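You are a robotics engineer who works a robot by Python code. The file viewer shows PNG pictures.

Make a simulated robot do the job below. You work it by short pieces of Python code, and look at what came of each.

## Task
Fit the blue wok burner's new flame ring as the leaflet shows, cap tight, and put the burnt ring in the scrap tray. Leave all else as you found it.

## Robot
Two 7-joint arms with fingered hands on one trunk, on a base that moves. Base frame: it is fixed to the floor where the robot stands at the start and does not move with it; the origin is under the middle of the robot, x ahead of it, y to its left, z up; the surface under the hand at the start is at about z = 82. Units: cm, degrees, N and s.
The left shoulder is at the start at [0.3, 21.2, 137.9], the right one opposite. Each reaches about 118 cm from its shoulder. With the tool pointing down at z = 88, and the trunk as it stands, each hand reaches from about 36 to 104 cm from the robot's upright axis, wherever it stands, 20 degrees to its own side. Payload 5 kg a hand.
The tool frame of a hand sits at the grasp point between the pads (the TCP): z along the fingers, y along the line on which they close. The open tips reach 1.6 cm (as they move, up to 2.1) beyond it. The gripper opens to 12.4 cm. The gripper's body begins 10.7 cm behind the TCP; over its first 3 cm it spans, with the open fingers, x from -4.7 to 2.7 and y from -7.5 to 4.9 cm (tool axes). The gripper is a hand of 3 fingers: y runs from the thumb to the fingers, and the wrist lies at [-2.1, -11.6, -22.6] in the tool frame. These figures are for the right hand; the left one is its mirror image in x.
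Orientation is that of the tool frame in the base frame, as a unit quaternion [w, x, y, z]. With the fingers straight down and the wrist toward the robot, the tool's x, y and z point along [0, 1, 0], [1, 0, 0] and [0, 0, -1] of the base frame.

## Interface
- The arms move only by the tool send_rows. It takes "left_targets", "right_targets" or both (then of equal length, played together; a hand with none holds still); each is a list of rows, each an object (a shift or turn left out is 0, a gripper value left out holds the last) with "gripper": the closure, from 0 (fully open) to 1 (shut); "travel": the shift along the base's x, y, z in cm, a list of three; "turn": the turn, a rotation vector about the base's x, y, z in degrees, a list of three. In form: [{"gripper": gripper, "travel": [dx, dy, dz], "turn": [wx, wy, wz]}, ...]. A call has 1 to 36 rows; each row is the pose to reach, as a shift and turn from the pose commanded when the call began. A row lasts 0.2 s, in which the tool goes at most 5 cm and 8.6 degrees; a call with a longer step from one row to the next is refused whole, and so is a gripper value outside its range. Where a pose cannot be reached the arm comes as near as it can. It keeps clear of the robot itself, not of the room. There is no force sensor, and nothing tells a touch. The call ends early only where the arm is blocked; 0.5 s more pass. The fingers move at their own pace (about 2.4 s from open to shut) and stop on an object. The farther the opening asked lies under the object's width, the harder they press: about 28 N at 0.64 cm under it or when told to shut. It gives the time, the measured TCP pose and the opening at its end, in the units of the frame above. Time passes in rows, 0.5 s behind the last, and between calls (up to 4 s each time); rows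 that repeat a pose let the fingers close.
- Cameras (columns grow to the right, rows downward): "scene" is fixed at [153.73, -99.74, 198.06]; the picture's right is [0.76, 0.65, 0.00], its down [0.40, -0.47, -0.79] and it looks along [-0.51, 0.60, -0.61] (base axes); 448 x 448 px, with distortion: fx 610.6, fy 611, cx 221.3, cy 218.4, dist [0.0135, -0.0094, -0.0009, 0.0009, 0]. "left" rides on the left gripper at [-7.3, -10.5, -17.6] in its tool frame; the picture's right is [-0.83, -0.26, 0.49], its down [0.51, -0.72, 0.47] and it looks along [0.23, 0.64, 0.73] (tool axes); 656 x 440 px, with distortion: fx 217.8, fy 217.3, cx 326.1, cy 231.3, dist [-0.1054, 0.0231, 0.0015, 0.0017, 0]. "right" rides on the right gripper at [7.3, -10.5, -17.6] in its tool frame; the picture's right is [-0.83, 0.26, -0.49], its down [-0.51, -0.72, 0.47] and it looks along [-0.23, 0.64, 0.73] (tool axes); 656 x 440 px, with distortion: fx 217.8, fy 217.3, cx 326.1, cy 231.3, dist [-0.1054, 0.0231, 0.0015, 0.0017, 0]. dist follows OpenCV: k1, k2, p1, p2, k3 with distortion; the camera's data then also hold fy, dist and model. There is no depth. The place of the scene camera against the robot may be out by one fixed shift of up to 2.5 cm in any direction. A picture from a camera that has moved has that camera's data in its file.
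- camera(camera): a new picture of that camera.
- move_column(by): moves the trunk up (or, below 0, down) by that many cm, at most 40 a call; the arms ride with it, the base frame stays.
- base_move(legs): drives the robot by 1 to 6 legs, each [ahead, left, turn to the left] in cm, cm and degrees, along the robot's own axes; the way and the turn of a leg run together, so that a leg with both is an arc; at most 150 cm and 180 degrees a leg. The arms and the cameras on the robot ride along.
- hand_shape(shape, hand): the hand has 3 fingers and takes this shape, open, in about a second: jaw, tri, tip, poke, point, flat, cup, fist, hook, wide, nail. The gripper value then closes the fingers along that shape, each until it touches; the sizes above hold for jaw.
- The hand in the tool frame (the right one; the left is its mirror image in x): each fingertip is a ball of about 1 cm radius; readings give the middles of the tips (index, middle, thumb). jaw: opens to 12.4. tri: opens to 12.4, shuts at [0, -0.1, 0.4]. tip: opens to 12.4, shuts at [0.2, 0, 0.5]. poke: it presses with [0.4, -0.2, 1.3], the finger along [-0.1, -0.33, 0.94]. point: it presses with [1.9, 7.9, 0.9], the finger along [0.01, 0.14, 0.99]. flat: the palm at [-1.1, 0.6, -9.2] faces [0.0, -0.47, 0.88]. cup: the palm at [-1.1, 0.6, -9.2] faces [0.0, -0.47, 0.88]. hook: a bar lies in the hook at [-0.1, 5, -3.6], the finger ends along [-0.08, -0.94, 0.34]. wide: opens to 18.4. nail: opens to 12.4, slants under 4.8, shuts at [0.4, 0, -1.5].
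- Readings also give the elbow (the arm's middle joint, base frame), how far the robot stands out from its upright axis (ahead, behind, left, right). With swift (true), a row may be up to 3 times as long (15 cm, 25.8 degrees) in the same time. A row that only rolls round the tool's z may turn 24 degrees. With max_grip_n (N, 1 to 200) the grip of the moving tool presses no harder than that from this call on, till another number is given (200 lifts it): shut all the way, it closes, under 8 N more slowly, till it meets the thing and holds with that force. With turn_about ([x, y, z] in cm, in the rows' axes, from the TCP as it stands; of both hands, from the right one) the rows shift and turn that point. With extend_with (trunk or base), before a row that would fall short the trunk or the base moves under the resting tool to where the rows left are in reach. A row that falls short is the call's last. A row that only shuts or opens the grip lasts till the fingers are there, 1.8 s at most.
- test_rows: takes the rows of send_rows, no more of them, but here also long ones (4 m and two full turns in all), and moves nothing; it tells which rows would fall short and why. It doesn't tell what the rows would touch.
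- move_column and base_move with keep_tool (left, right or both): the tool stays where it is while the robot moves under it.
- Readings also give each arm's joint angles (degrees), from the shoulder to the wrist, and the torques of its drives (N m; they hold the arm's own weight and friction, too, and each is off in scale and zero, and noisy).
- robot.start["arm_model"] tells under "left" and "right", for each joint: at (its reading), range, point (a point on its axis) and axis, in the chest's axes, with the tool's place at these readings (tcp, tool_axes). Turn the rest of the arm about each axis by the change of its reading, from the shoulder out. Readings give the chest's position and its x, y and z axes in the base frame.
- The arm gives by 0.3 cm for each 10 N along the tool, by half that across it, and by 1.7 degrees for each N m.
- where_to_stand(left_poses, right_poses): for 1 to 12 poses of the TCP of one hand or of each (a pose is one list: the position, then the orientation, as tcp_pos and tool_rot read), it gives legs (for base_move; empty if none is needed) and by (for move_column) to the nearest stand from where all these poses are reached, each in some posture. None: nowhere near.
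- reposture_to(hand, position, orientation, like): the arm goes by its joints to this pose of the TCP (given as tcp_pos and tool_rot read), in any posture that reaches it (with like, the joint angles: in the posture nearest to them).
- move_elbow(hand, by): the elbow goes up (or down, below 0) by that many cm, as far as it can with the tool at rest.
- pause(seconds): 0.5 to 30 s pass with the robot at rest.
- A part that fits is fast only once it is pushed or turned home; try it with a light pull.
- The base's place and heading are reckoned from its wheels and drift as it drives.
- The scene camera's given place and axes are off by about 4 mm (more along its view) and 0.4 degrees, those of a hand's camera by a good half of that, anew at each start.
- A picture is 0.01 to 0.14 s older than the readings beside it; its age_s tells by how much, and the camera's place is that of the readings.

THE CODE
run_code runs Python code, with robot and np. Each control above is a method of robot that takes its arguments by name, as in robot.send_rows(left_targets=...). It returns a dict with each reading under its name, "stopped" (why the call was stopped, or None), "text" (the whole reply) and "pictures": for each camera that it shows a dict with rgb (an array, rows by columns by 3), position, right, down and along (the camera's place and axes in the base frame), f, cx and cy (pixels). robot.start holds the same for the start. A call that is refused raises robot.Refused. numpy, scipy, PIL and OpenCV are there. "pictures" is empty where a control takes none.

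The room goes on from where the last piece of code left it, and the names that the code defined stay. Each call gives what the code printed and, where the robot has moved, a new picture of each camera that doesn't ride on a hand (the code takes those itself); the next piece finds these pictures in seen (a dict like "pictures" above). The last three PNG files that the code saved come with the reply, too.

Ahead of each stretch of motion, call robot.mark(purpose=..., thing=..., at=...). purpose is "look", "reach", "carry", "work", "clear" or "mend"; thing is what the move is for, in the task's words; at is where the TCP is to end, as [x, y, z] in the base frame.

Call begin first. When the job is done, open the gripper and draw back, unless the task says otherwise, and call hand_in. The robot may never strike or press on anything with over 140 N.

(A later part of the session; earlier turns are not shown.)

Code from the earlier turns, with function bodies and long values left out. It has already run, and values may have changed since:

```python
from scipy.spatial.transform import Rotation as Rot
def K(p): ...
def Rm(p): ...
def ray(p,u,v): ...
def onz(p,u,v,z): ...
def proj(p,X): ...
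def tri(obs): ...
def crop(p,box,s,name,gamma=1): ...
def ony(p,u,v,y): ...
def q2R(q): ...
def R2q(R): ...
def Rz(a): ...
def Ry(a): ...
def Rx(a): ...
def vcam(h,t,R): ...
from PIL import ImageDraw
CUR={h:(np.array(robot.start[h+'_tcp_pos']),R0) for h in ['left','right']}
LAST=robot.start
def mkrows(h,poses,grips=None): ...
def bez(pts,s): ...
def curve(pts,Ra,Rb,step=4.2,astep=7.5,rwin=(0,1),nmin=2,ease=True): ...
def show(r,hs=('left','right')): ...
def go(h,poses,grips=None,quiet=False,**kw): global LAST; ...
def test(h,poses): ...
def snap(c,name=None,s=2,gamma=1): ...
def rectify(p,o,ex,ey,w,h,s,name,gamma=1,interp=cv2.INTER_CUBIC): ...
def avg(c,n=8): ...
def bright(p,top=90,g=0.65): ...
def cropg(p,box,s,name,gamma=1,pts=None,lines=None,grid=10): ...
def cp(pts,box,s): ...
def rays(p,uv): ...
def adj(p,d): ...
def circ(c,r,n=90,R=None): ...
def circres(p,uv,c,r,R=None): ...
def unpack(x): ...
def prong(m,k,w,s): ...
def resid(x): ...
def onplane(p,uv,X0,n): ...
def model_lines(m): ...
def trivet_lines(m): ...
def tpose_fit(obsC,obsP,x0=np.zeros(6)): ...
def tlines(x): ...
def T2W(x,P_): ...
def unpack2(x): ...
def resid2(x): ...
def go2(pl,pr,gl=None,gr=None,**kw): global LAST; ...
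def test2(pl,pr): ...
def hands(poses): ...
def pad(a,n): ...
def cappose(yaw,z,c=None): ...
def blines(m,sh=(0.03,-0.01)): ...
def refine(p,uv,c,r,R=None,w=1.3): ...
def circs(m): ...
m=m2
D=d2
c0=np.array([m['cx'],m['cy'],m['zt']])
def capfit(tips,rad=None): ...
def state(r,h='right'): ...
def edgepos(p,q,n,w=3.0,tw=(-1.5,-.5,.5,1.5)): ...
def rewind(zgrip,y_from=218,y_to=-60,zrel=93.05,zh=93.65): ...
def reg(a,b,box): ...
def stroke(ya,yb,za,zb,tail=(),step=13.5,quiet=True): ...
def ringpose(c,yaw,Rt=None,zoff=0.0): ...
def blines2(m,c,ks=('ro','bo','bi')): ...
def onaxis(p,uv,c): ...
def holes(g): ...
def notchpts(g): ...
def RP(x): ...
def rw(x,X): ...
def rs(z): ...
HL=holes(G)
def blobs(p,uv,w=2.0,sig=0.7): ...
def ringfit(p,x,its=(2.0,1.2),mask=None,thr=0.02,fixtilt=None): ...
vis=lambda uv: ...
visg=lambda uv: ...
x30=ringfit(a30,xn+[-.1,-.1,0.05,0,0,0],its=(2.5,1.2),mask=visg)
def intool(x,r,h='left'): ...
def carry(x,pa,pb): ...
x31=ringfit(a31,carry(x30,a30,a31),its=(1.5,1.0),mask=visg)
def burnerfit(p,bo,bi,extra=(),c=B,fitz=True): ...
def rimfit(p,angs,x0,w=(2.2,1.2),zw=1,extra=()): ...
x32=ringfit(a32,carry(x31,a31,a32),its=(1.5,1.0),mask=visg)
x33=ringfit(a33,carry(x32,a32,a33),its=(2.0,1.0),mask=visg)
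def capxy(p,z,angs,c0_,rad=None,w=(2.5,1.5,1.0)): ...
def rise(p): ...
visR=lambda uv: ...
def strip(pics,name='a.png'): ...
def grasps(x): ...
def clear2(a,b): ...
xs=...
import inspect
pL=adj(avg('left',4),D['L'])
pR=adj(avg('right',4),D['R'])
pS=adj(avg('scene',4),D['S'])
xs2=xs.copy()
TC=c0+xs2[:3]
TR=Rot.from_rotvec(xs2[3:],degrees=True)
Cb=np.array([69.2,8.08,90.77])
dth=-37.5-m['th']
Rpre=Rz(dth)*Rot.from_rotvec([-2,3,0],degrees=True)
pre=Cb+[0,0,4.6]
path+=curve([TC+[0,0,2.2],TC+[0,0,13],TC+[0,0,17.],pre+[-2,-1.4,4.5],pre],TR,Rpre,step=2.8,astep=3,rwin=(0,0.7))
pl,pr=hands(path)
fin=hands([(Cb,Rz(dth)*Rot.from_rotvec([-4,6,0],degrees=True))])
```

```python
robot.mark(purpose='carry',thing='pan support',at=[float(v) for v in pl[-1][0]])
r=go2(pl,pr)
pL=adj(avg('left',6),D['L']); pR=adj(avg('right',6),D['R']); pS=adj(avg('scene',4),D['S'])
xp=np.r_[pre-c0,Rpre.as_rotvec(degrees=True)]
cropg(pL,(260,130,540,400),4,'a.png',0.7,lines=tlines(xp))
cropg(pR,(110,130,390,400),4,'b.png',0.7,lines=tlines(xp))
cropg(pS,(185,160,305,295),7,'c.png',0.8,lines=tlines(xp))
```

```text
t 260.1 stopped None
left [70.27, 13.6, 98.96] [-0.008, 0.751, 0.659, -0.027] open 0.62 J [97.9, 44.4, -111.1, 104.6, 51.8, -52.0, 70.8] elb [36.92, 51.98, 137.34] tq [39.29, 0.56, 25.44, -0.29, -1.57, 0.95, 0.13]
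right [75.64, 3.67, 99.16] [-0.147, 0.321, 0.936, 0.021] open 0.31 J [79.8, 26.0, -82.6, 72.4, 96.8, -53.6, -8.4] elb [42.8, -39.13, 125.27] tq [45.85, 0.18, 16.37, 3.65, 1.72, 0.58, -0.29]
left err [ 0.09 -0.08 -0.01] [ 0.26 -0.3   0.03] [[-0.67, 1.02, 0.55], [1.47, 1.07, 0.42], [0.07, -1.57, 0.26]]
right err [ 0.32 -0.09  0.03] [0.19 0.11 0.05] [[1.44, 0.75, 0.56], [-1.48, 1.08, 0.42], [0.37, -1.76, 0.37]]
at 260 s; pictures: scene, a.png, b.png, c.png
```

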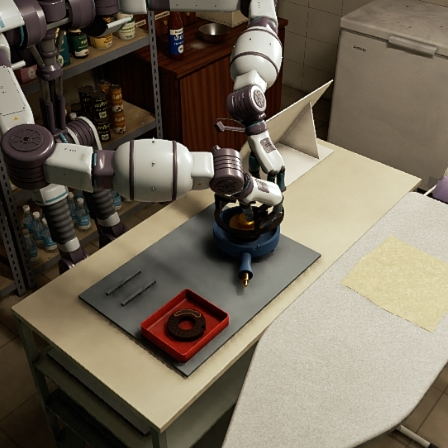

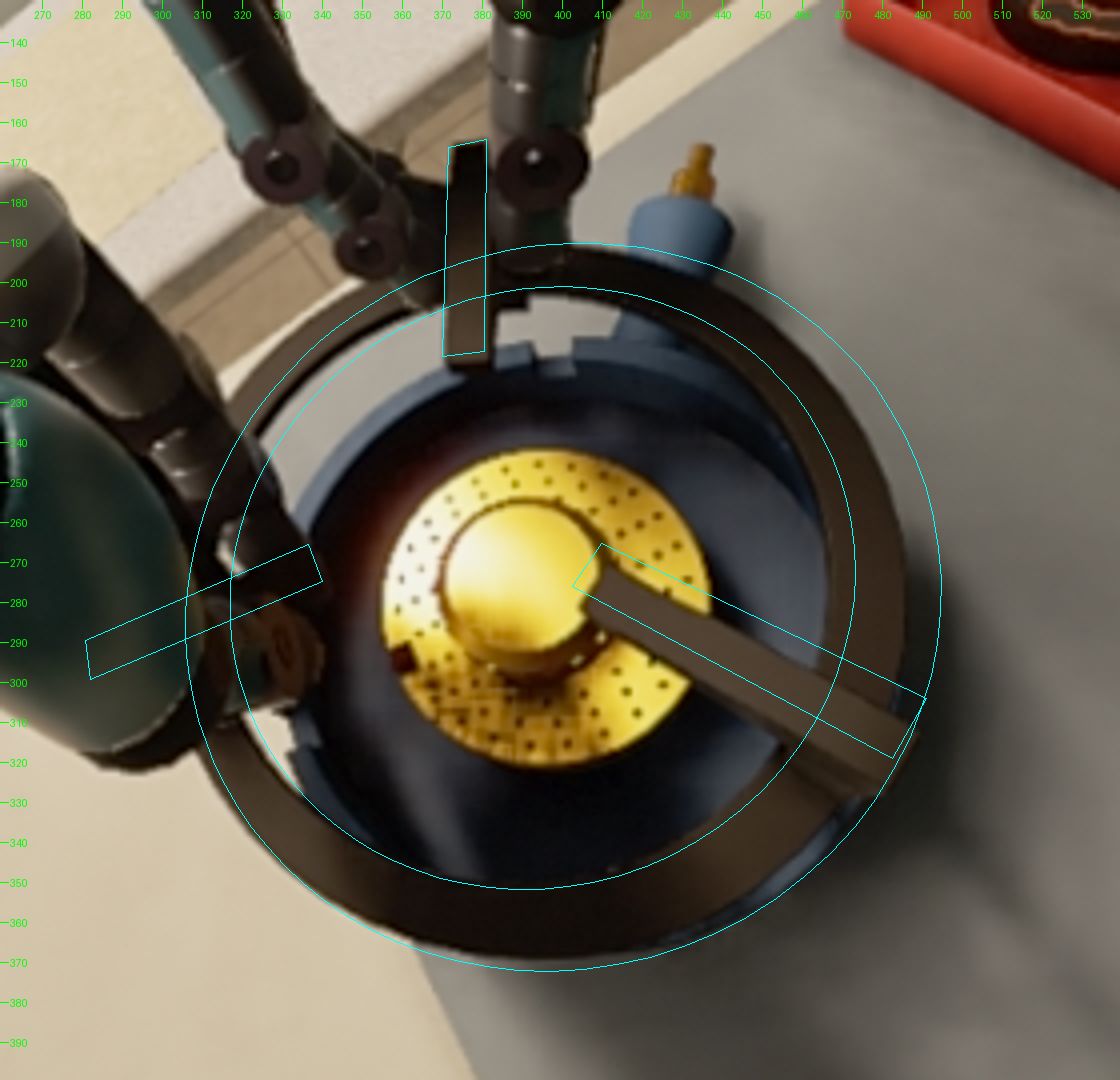

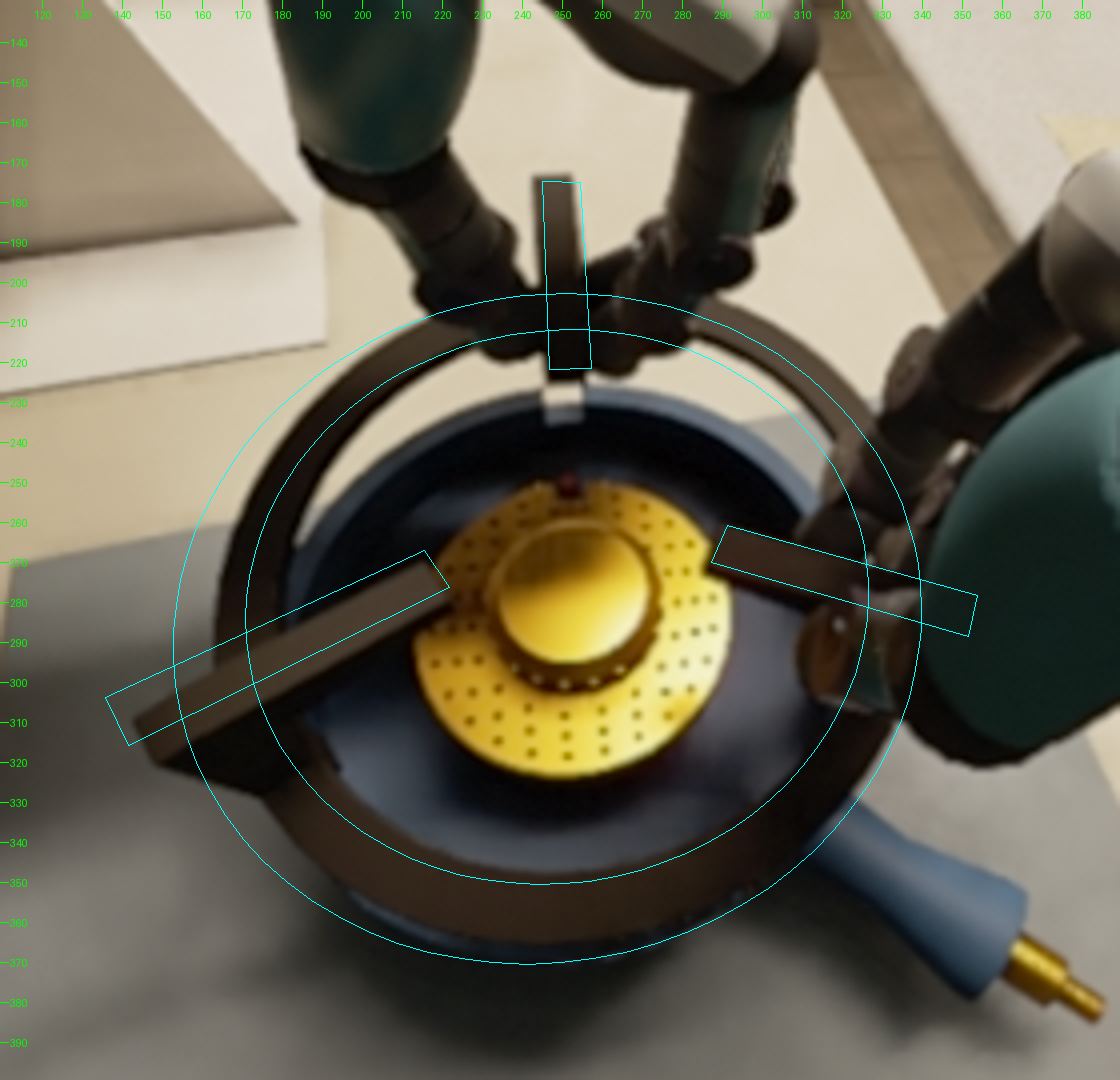

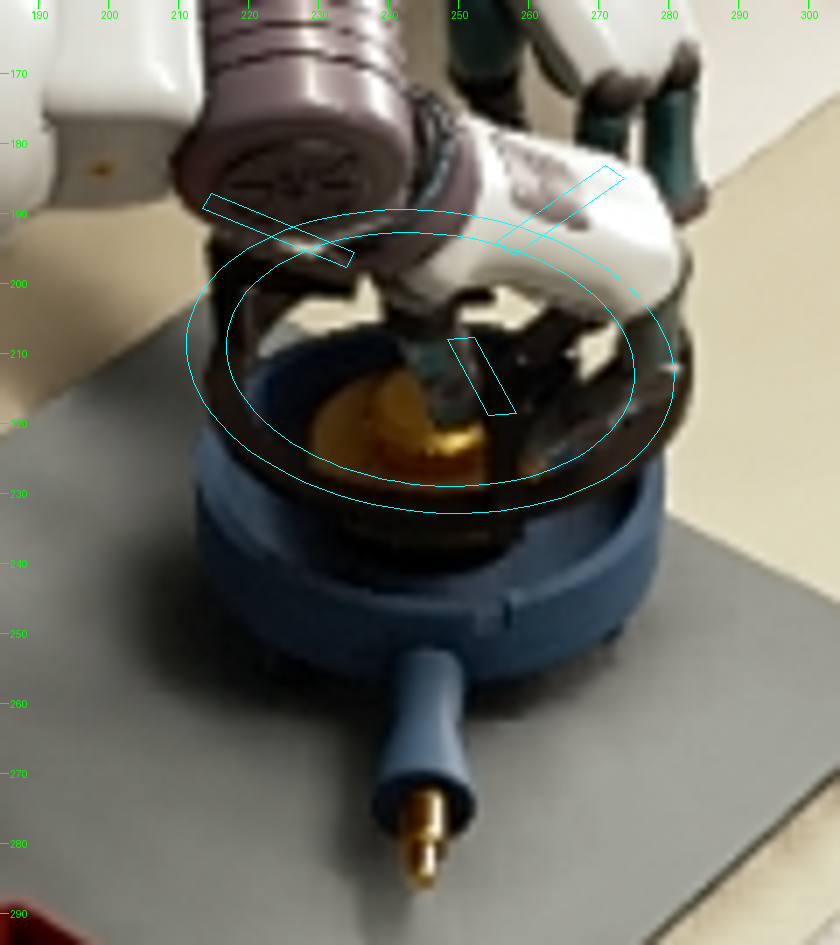

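```python
oL=(260,130);oR=(110,130)
C_=[(pL,'to',cp([(640,253),(720,283),(800,348),(860,430),(895,520),(906,620),(760,905),(660,948),(560,958),(460,945),(360,905),(280,845),(230,785),(340,291),(260,360)],oL,4)),
    (pL,'ti',cp([(760,390),(808,480),(826,560),(720,810),(640,860),(540,881),(440,866),(350,818),(280,752)],oL,4)),
    (pR,'to',cp([(400,330),(320,395),(260,470),(222,570),(330,865),(420,920),(540,945),(660,925),(780,860),(860,780),(740,313),(820,385)],oR,4)),
    (pR,'ti',cp([(400,822),(470,860),(540,872),(620,863),(700,830),(770,775)],oR,4))]
P_=[(pL,(2,'i',1),cp([(607,561)],oL,4)),(pL,(2,'i',-1),cp([(584,600)],oL,4)),(pL,(2,'o',1),cp([(919,735)],oL,4)),(pL,(2,'o',-1),cp([(886,788)],oL,4)),
    (pL,(0,'o',1),cp([(447,146)],oL,4)),(pL,(0,'o',-1),cp([(485,138)],oL,4)),
    (pR,(1,'o',1),cp([(532,175)],oR,4)),(pR,(1,'o',-1),cp([(572,174)],oR,4)),
    (pR,(2,'i',-1),cp([(428,556)],oR,4)),(pR,(2,'i',1),cp([(451,594)],oR,4)),(pR,(2,'o',-1),cp([(132,720)],oR,4)),(pR,(2,'o',1),cp([(157,764)],oR,4))]
xa=tpose_fit(C_,P_,xp)
xl=tpose_fit([o for o in C_ if o[0] is pL],[o for o in P_ if o[0] is pL],xa)
xr=tpose_fit([o for o in C_ if o[0] is pR],[o for o in P_ if o[0] is pR],xa)
print('centres',c0+xa[:3],c0+xl[:3],c0+xr[:3])
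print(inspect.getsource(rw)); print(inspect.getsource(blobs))
cropg(pL,(260,130,540,400),4,'a.png',0.6,lines=tlines(xl)+[circ(np.array([69.3,8.1,90.05]),m[k],90) for k in('bo','bi')])
cropg(pR,(110,130,390,400),4,'b.png',0.6,lines=tlines(xr)+[circ(np.array([69.3,8.1,90.05]),m[k],90) for k in('bo','bi')])
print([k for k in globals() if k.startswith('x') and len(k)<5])
```

```text
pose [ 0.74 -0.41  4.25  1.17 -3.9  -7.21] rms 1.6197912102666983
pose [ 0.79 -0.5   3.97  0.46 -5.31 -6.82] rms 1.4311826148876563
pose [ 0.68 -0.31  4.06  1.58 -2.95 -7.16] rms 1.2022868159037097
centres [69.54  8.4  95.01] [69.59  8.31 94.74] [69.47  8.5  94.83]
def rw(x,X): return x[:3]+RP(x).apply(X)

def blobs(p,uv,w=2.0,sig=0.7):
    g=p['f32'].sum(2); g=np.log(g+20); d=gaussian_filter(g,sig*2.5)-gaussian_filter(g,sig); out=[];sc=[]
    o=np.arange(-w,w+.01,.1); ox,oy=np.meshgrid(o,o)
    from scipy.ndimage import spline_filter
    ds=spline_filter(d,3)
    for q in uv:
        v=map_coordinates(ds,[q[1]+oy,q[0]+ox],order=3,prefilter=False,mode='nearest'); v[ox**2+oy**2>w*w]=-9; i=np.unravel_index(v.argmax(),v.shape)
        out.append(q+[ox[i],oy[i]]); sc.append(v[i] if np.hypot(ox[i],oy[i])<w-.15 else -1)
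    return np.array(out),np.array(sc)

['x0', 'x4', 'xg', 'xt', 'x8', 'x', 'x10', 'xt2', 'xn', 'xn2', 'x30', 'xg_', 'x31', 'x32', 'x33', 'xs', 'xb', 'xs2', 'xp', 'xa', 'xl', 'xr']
at 260 s; pictures: a.png, b.png
```

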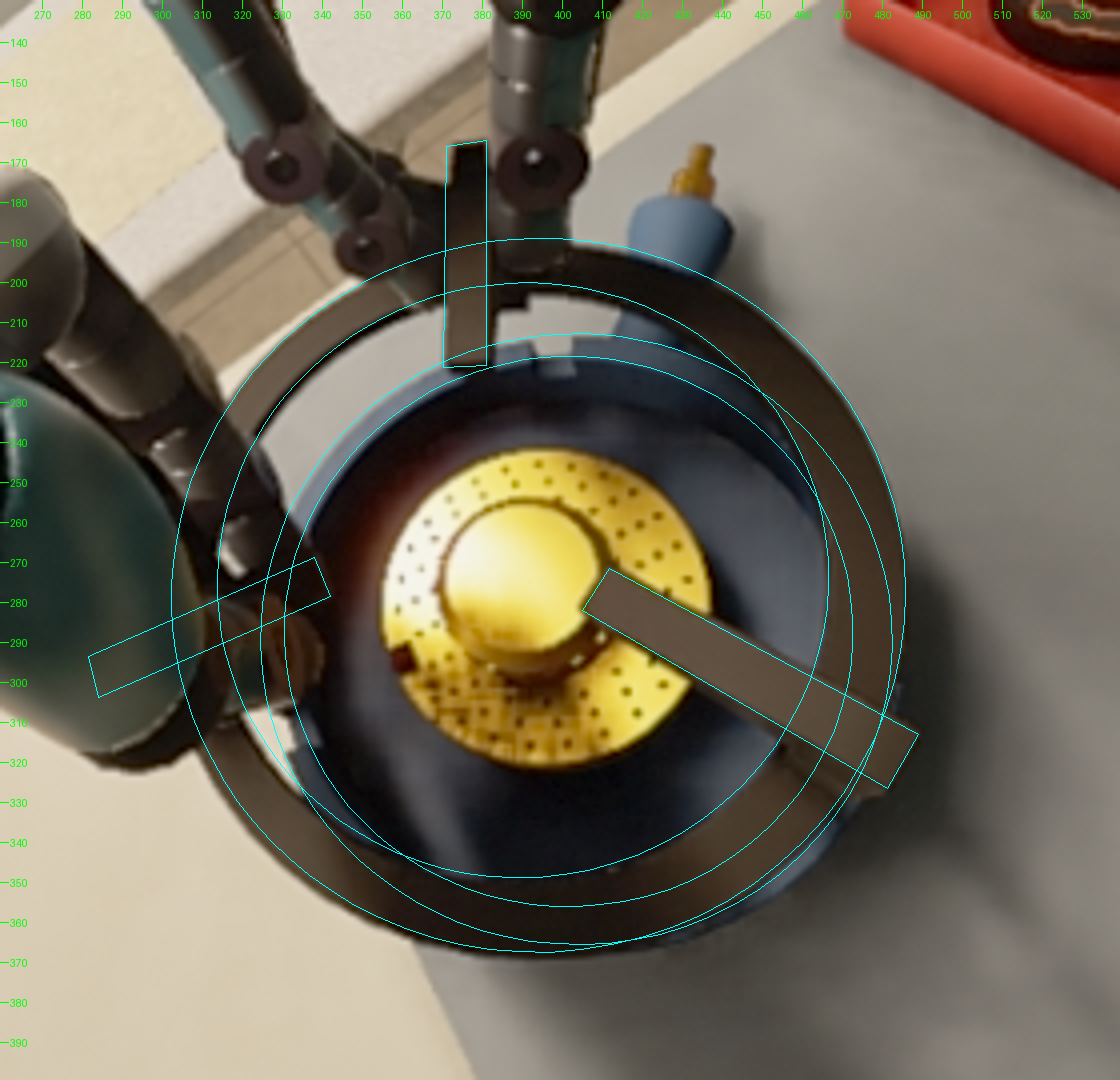

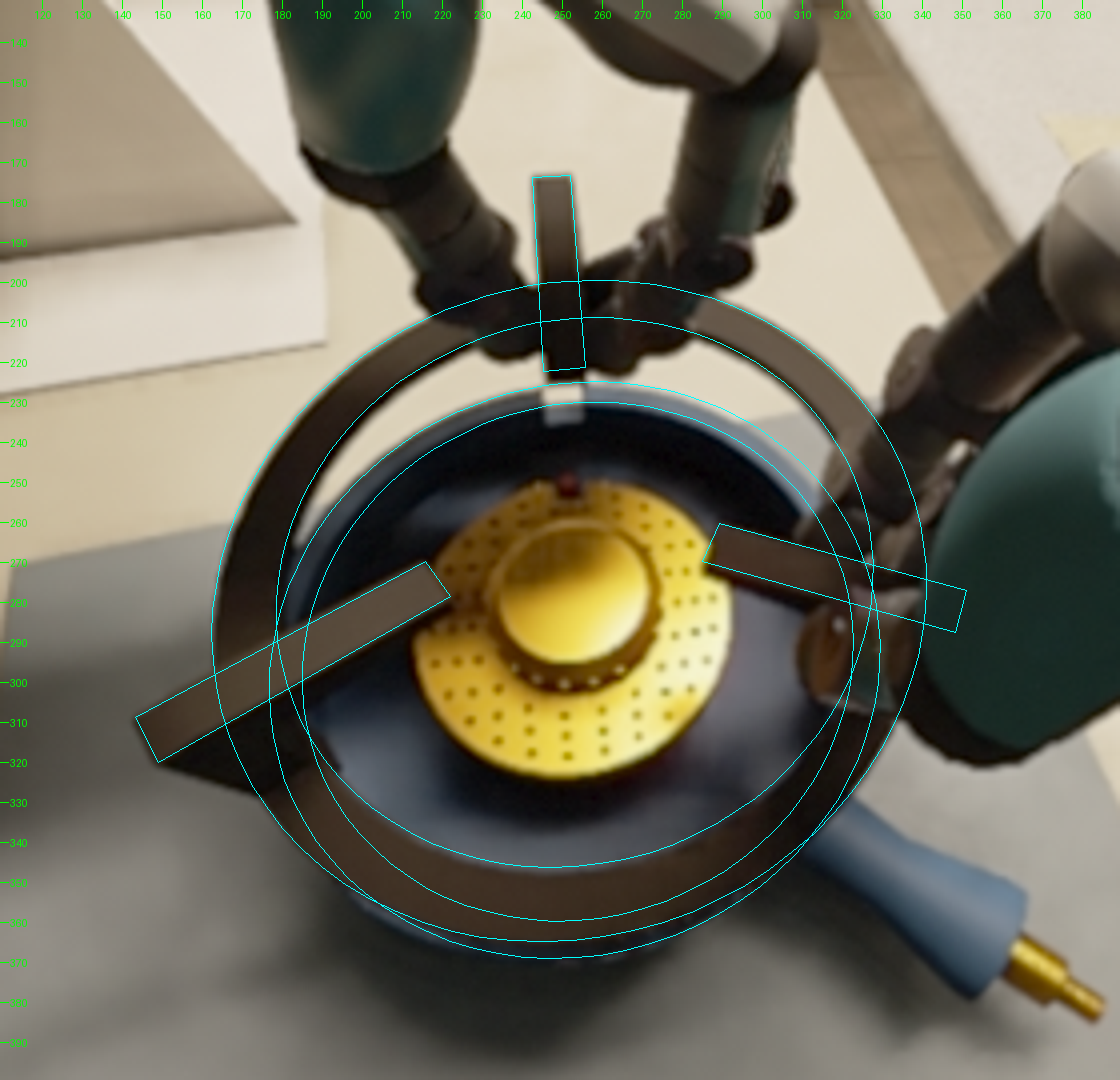

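```python
print(x30,x31,x32,x33)
def cedge(p,x,n,angs,w):
    R=Rot.from_rotvec(x[3:],degrees=True); c=c0+x[:3]; r=m['Ro'] if n=='to' else m['Ri']
    a=np.radians(angs); Pw=c+R.apply(r*np.c_[np.cos(a),np.sin(a),0*a])
    return refine(p,proj(p,Pw),c,r,R,w)
def show_angs(p,x,box,name):
    im=cropg(p,box,4,None,0.55,lines=tlines(x)); d=ImageDraw.Draw(im)
    R=Rot.from_rotvec(x[3:],degrees=True); c=c0+x[:3]
    for a in range(0,360,15):
        u,v=proj(p,c+R.apply(10.6*np.array([np.cos(np.radians(a)),np.sin(np.radians(a)),0])))[0]
        d.text(((u-box[0])*4-6,(v-box[1])*4-5),str(a),fill=(255,0,0))
    im.save(name)
show_angs(pL,xl,(260,130,540,400),'a.png'); show_angs(pR,xr,(110,130,390,400),'b.png')
print(pL['position'],pR['position'])
```

```text
[ 62.72 -23.15  85.57  -0.12   8.41 -77.83] [68.63  8.54 95.18  0.63 -1.09 89.8 ] [68.38  8.81 92.65 -0.14 -0.32 89.18] [68.55  9.02 91.1   0.37  0.06 88.44]
[ 59.78   7.93 117.18] [ 68.39  -2.34 118.17]
at 260 s; pictures: a.png, b.png
```

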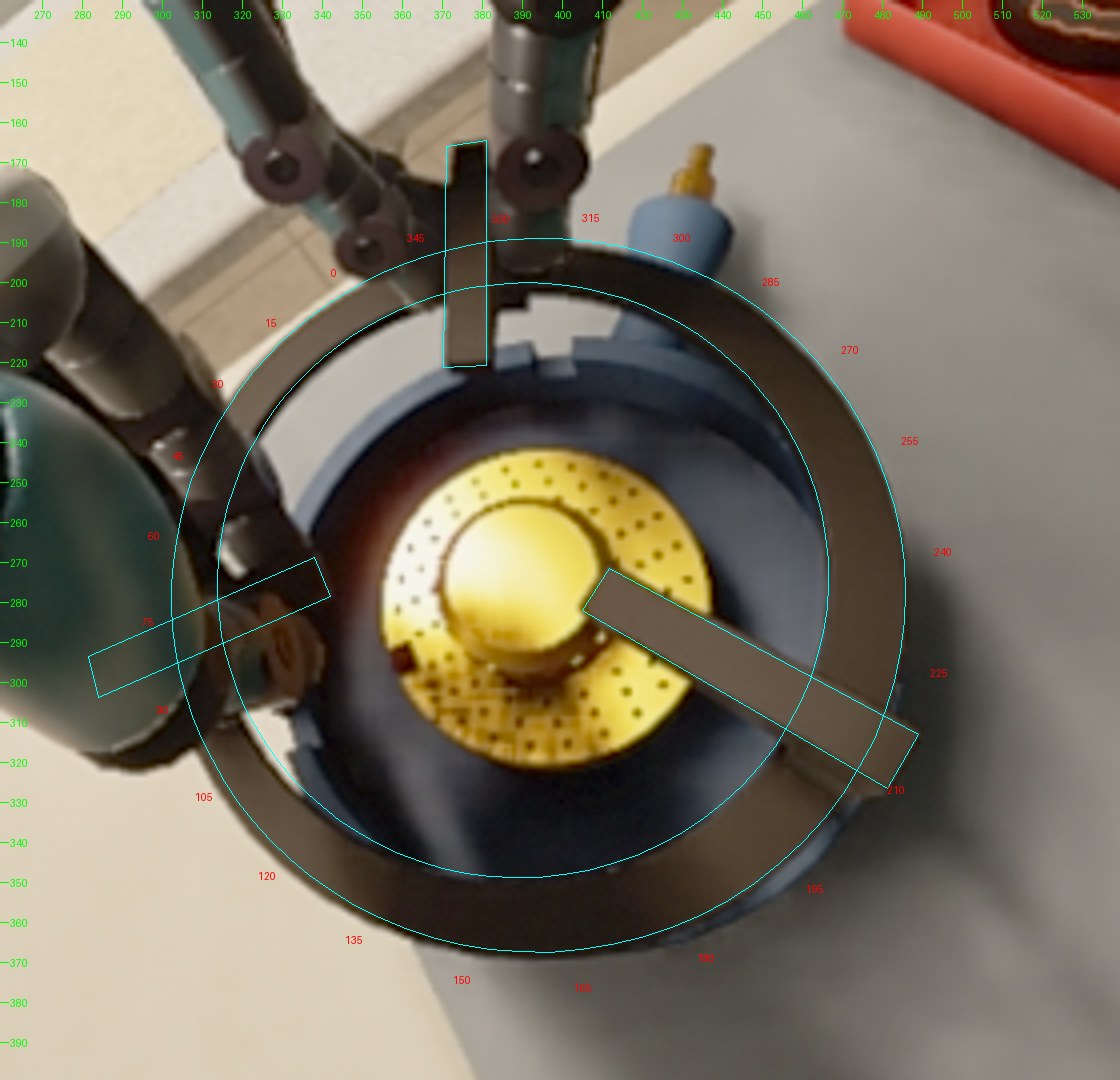

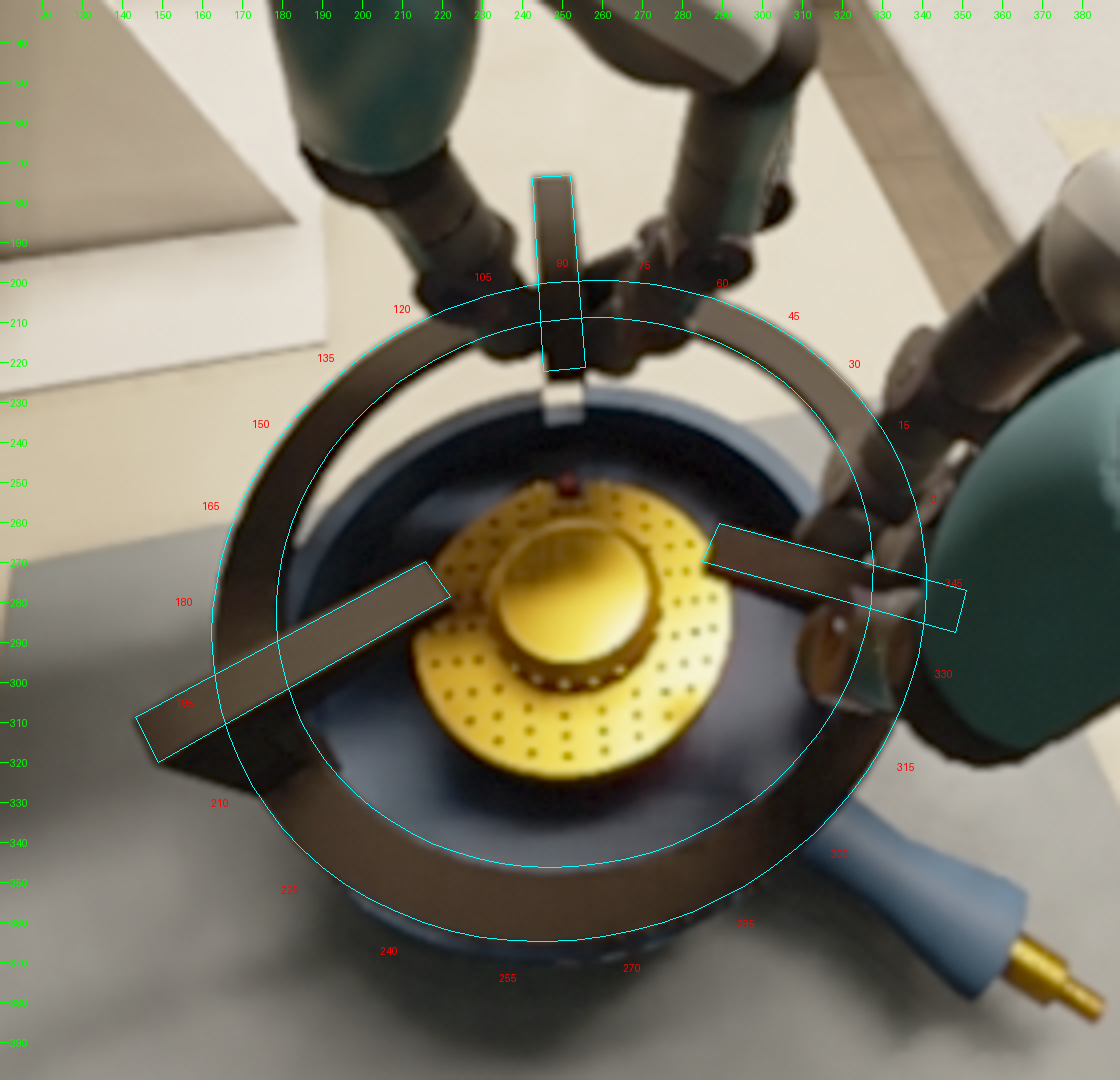

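```python
AL={'to':np.r_[np.arange(3,30,4),np.arange(108,150,4),np.arange(226,292,4)],'ti':np.r_[np.arange(100,120,4),np.arange(160,195,5),np.arange(225,250,5)]}
AR={'to':np.r_[np.arange(28,62,4),np.arange(120,188,4),np.arange(228,300,4)],'ti':np.r_[np.arange(228,305,4)]}
def fit1(p,A,x,P,ws=(2.5,1.5,1.2)):
    for w in ws:
        Cc=[(p,n,cedge(p,x,n,A[n],w)) for n in A]; x=tpose_fit(Cc,P,x)
    return x,Cc
PLo=[o for o in P_ if o[0] is pL]; PRo=[o for o in P_ if o[0] is pR]
xl,CL=fit1(pL,AL,xl,PLo); xr,CR=fit1(pR,AR,xr,PRo)
xa=tpose_fit(CL+CR,P_,xa)
print('centres',c0+xl[:3],c0+xr[:3],c0+xa[:3])
res={}
for nm,p in(('L',pL),('R',pR)):
    best=None
    for dx in(-.2,0,.2):
      for dy in(-.2,0,.2):
        x_=np.array([69.25+dx,8.1+dy,91.1,0,0,82.5]); q,sc=blobs(p,proj(p,rw(x_,HL)),1.5); s_=np.sum(np.clip(sc,0,None))
        if best is None or s_>best[0]: best=(s_,x_)
    res[nm]=ringfit(p,best[1],its=(2,1.2,1.0),fixtilt=np.array([0,0,0.5]))
cropg(pL,(320,200,470,350),7,'a.png',0.55,lines=tlines(xl),pts=rw(res['L'],HL))
cropg(pR,(180,200,330,350),7,'b.png',0.55,lines=tlines(xr),pts=rw(res['R'],HL))
```

```text
pose [ 0.76 -0.45  4.08  0.94 -4.83 -6.86] rms 0.7475277691980857
pose [ 0.74 -0.43  4.16  1.19 -4.38 -7.  ] rms 0.5366015542053193
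pose [ 0.73 -0.41  4.24  1.52 -3.97 -7.16] rms 0.4954919481673363
pose [ 0.71 -0.39  4.19  1.33 -3.33 -7.21] rms 0.5003741541426154
pose [ 0.72 -0.39  4.19  1.37 -3.34 -7.25] rms 0.45029589049920515
pose [ 0.72 -0.4   4.2   1.3  -3.32 -7.21] rms 0.42153583367894837
pose [ 0.73 -0.41  4.24  1.34 -3.6  -7.24] rms 0.4863776476250688
centres [69.53  8.4  95.  ] [69.52  8.41 94.96] [69.52  8.4  95.  ]
ring [68.93  8.06 91.23  0.03 -0.17 81.61] sd [0.01 0.   0.03 0.24 0.28 0.07] n 53 med 0.09757206478485614
ring [68.89  8.12 91.02 -0.05 -0.18 81.83] sd [0.   0.01 0.03 0.23 0.23 0.07] n 56 med 0.08266626776637054
at 260 s; pictures: a.png, b.png
```

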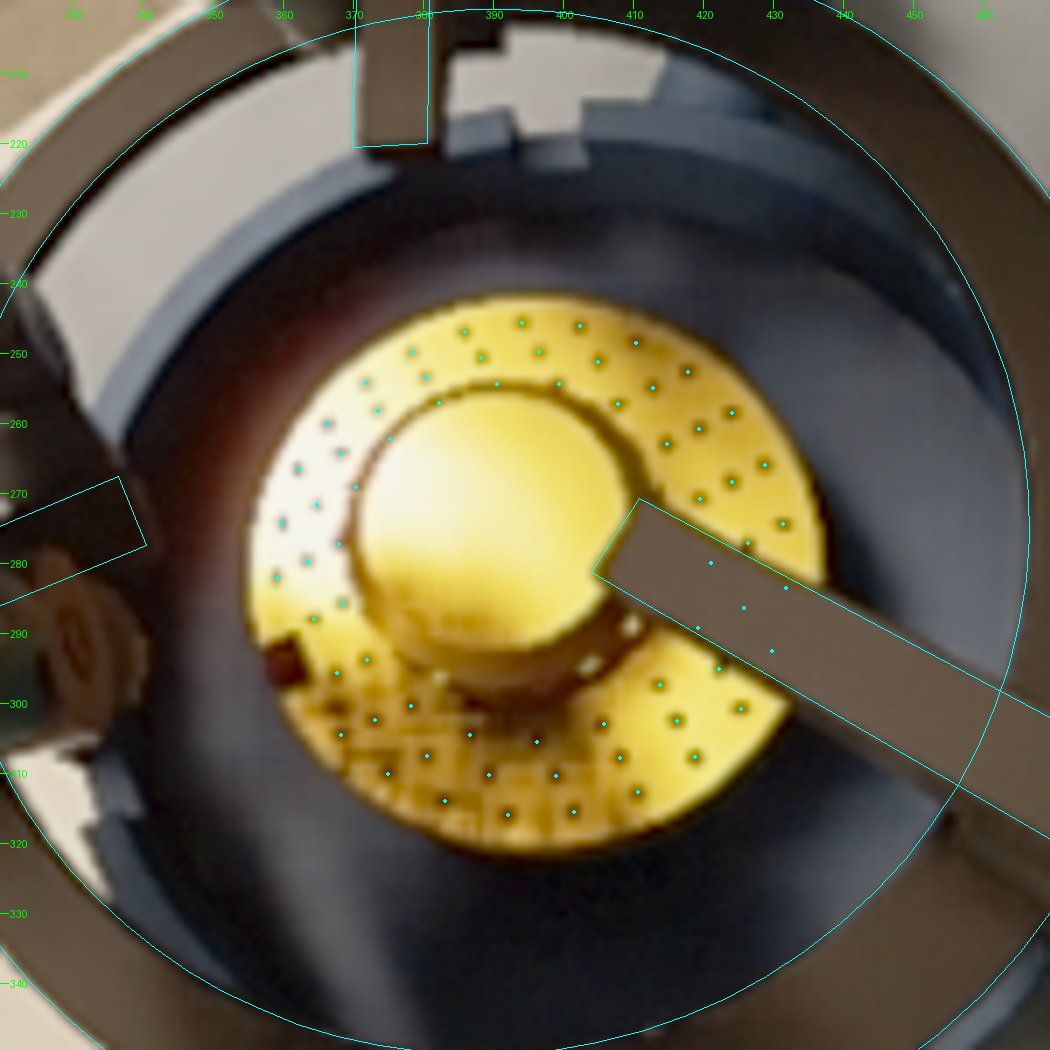

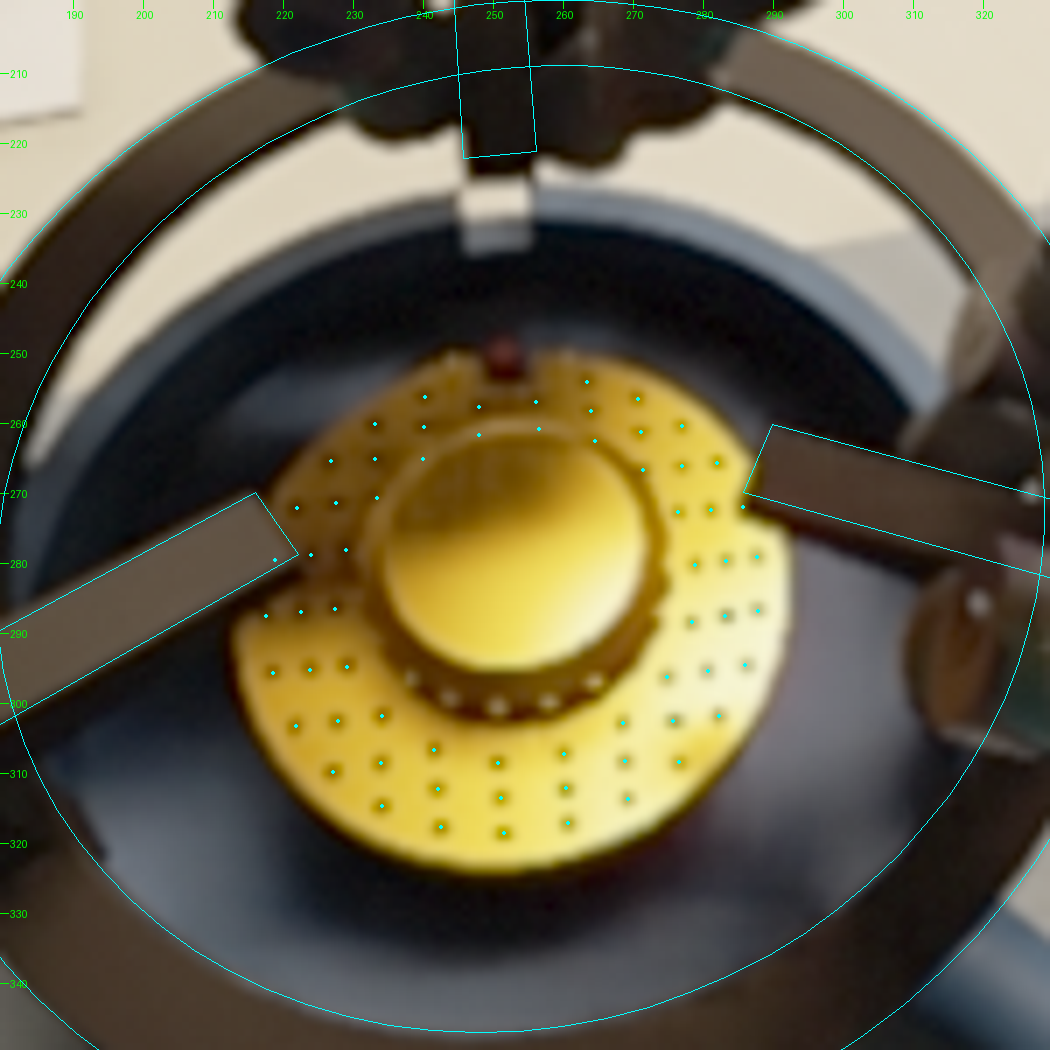

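```python
bl=rimfit(pL,np.r_[np.arange(-15,30,3),np.arange(-66,-46,3)],[68.95,8.07,90.1],w=(2,1.2),zw=3)
br=rimfit(pR,np.r_[np.arange(25,72,3),np.arange(92,140,3)],[68.95,8.1,90.0],w=(2,1.2),zw=3)
nA=np.array([onz(pL,uv,90.1) for uv in cp([(513,108),(582,100),(511,142),(582,138)],(320,200),7)]).reshape(-1,3)
nB=np.array([onz(pR,uv,89.95) for uv in cp([(457,187),(535,185),(460,221),(533,219)],(180,200),7)]).reshape(-1,3)
cb=np.array([68.92,8.09])
for n in(nA,nB):
    d=n[:,:2]-cb; print(n, np.degrees(np.arctan2(d[:,1],d[:,0])),np.linalg.norm(d,axis=1),np.degrees(np.arctan2(*d.mean(0)[::-1])))
print('support prong angle',m['th']+xa[5])
cropg(pL,(320,200,470,350),7,'a.png',0.55,lines=[circ(bl,m[k],90) for k in('bo','bi')])
cropg(pR,(180,200,330,350),7,'b.png',0.55,lines=[circ(br,m[k],90) for k in('bo','bi')])
```

```text
rim [69.16  8.05 90.01] med 0.07 mean o/i 0.0 0.01
rim [68.97  8.18 89.92] med 0.21 mean o/i -0.18 0.15
Traceback (most recent call last):
  File "code92", line 3, in <module>
    nA=np.array([onz(pL,uv,90.1) for uv in cp([(513,108),(582,100),(511,142),(582,138)],(320,200),7)]).reshape(-1,3)
                 ~~~^^^^^^^^^^^^
TypeError: onz() missing 1 required positional argument: 'z'
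at 260 s; pictures: none, as the robot has not moved
```

```python
nA=np.array([onz(pL,uv[0],uv[1],90.05) for uv in cp([(513,108),(582,100),(511,142),(582,138)],(320,200),7)]).reshape(-1,3)
nB=np.array([onz(pR,uv[0],uv[1],89.95) for uv in cp([(457,187),(535,185),(460,221),(533,219)],(180,200),7)]).reshape(-1,3)
for n,cb in((nA,bl[:2]),(nB,br[:2])):
    d=n[:,:2]-cb; print(n, np.degrees(np.arctan2(d[:,1],d[:,0])),np.linalg.norm(d,axis=1),np.degrees(np.arctan2(*d.mean(0)[::-1])))
print('support prong angle',m['th']+xa[5])
cropg(pL,(320,200,470,350),7,'a.png',0.55,lines=[circ(bl,m[k],90) for k in('bo','bi')])
cropg(pR,(180,200,330,350),7,'b.png',0.55,lines=[circ(br,m[k],90) for k in('bo','bi')])
```

```text
[[77.06  2.79 90.05]
 [76.26  1.66 90.05]
 [76.43  3.28 90.05]
 [75.54  2.18 90.05]] [-33.7  -42.04 -33.3  -42.63] [9.49 9.55 8.69 8.67] -37.9202612092779
[[69.36 17.78 89.95]
 [70.98 17.48 89.95]
 [69.28 16.89 89.95]
 [70.77 16.6  89.95]] [87.67 77.81 87.99 77.95] [9.61 9.51 8.71 8.61] 82.87665432538923
support prong angle -37.50086177813672
at 260 s; pictures: a.png, b.png
```

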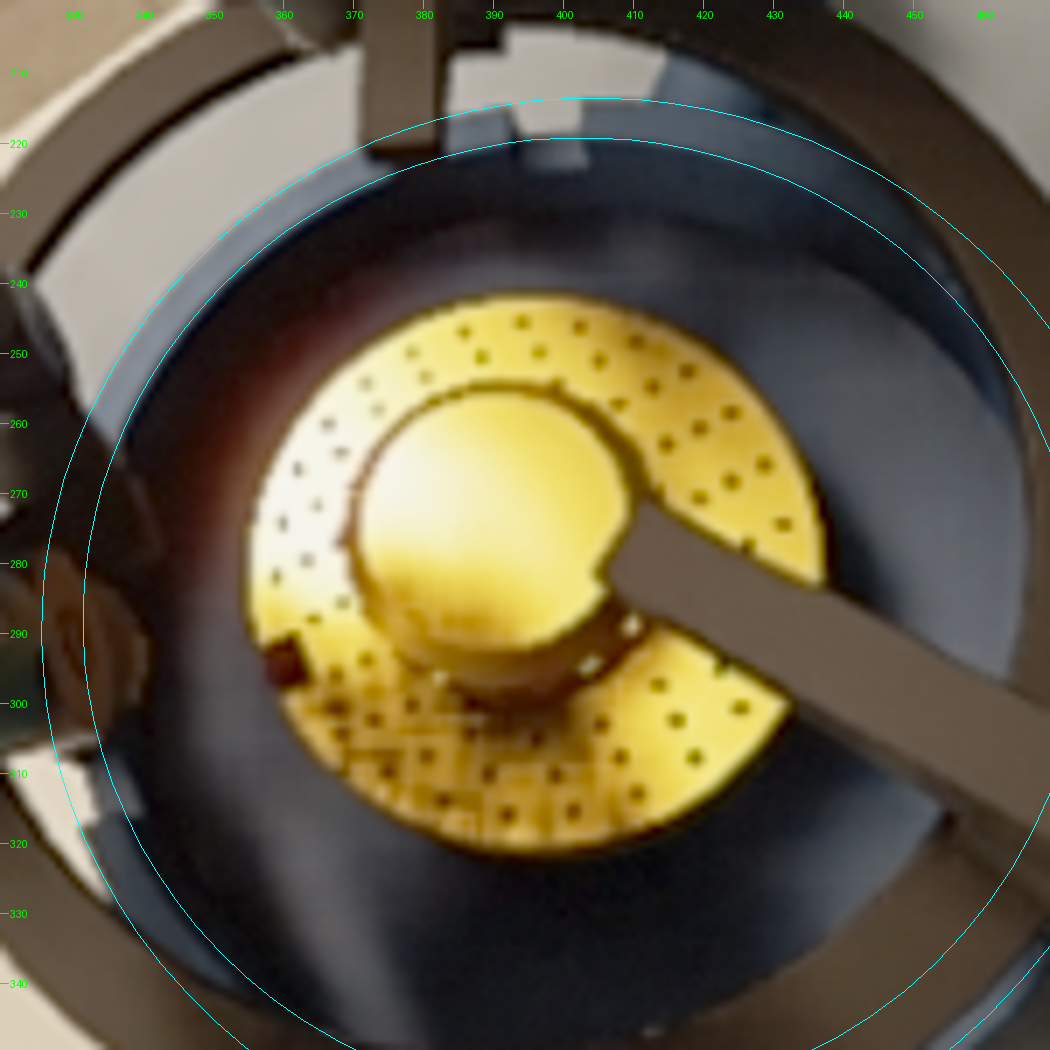

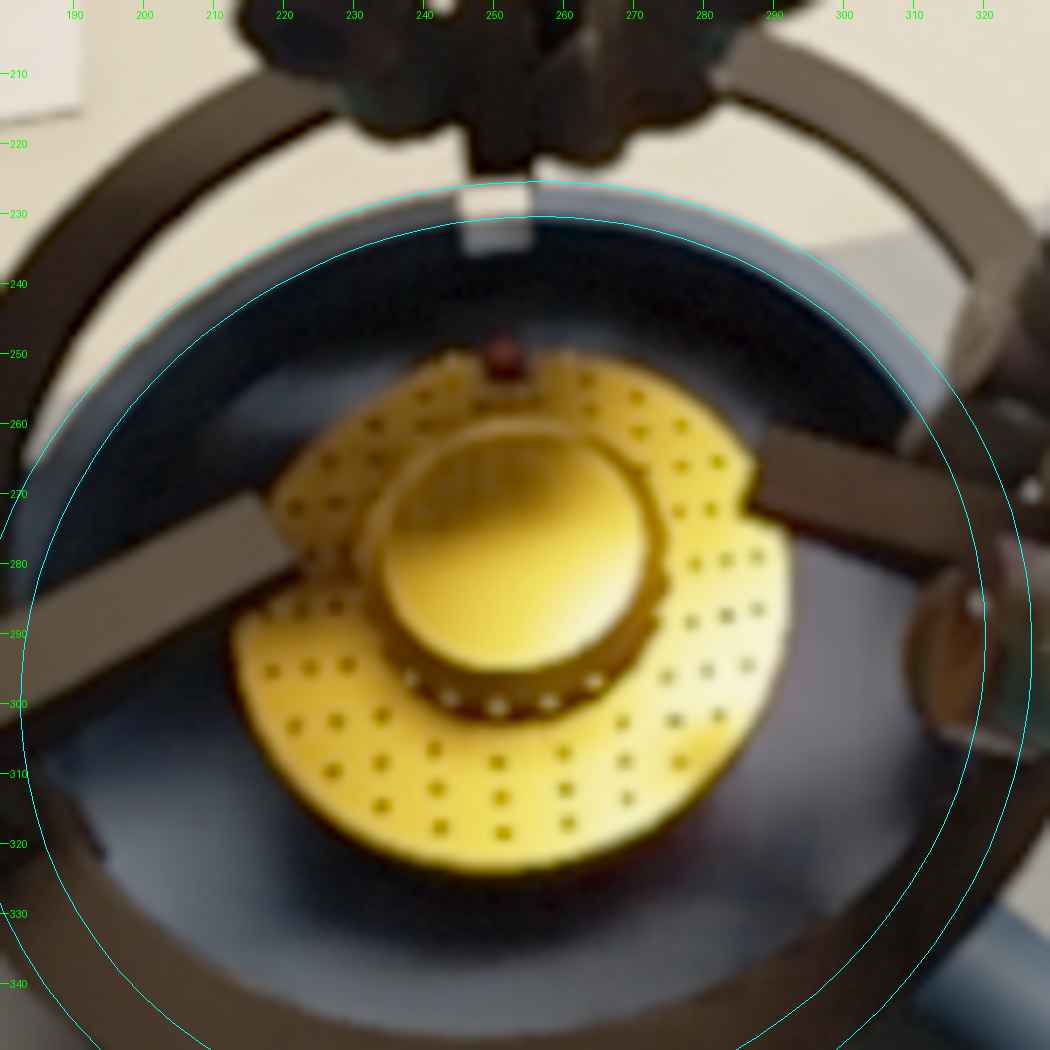

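```python
TC=c0+xa[:3]; TR=Rot.from_rotvec(xa[3:],degrees=True)
HT={h:(TR.inv().apply(CUR[h][0]-TC),TR.inv()*CUR[h][1]) for h in CUR}
Rf=Rz(-37.35-m['th']); tg=np.array([69.02,8.08,92.1])
path=curve([TC,[tg[0],tg[1],93.8],tg],TR,Rf,step=1.0,astep=1.6,rwin=(0,0.8))
print(len(path)); pl,pr=hands(path)
robot.mark(purpose='carry',thing='pan support',at=[float(v) for v in pl[-1][0]])
r=go2(pl,pr)
pL=adj(avg('left',6),D['L']); pR=adj(avg('right',6),D['R']); pS=adj(avg('scene',4),D['S'])
xp=np.r_[tg-c0,Rf.as_rotvec(degrees=True)]
cropg(pL,(260,130,540,400),4,'a.png',0.55,lines=tlines(xp))
cropg(pR,(110,130,390,400),4,'b.png',0.55,lines=tlines(xp))
cropg(pS,(195,180,295,280),9,'c.png',0.6)
```

```text
4
t 261.5 stopped None
left [69.96, 13.34, 95.91] [-0.023, 0.75, 0.658, -0.059] open 0.63 J [96.0, 43.0, -111.6, 101.3, 55.8, -49.8, 68.3] elb [37.56, 51.34, 136.15] tq [40.06, 2.6, 25.34, 0.17, -0.99, 0.85, 0.06]
right [75.29, 3.58, 95.79] [-0.172, 0.323, 0.931, 0.0] open 0.37 J [78.0, 24.1, -82.7, 68.4, 97.9, -55.7, -10.1] elb [43.28, -37.56, 123.79] tq [47.27, 3.63, 15.52, 1.04, 0.49, 0.74, -0.38]
left err [ 0.05 -0.09 -0.01] [ 0.24 -0.07 -0.16] [[-0.67, 1.02, 0.55], [1.47, 1.07, 0.42], [0.02, -1.5, 0.29]]
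right err [ 0.21  0.05 -0.15] [-0.05 -0.02 -0.09] [[0.78, 0.87, 0.48], [-1.57, 1.12, 0.48], [0.02, -1.77, 0.46]]
at 261 s; pictures: scene, a.png, b.png, c.png
```

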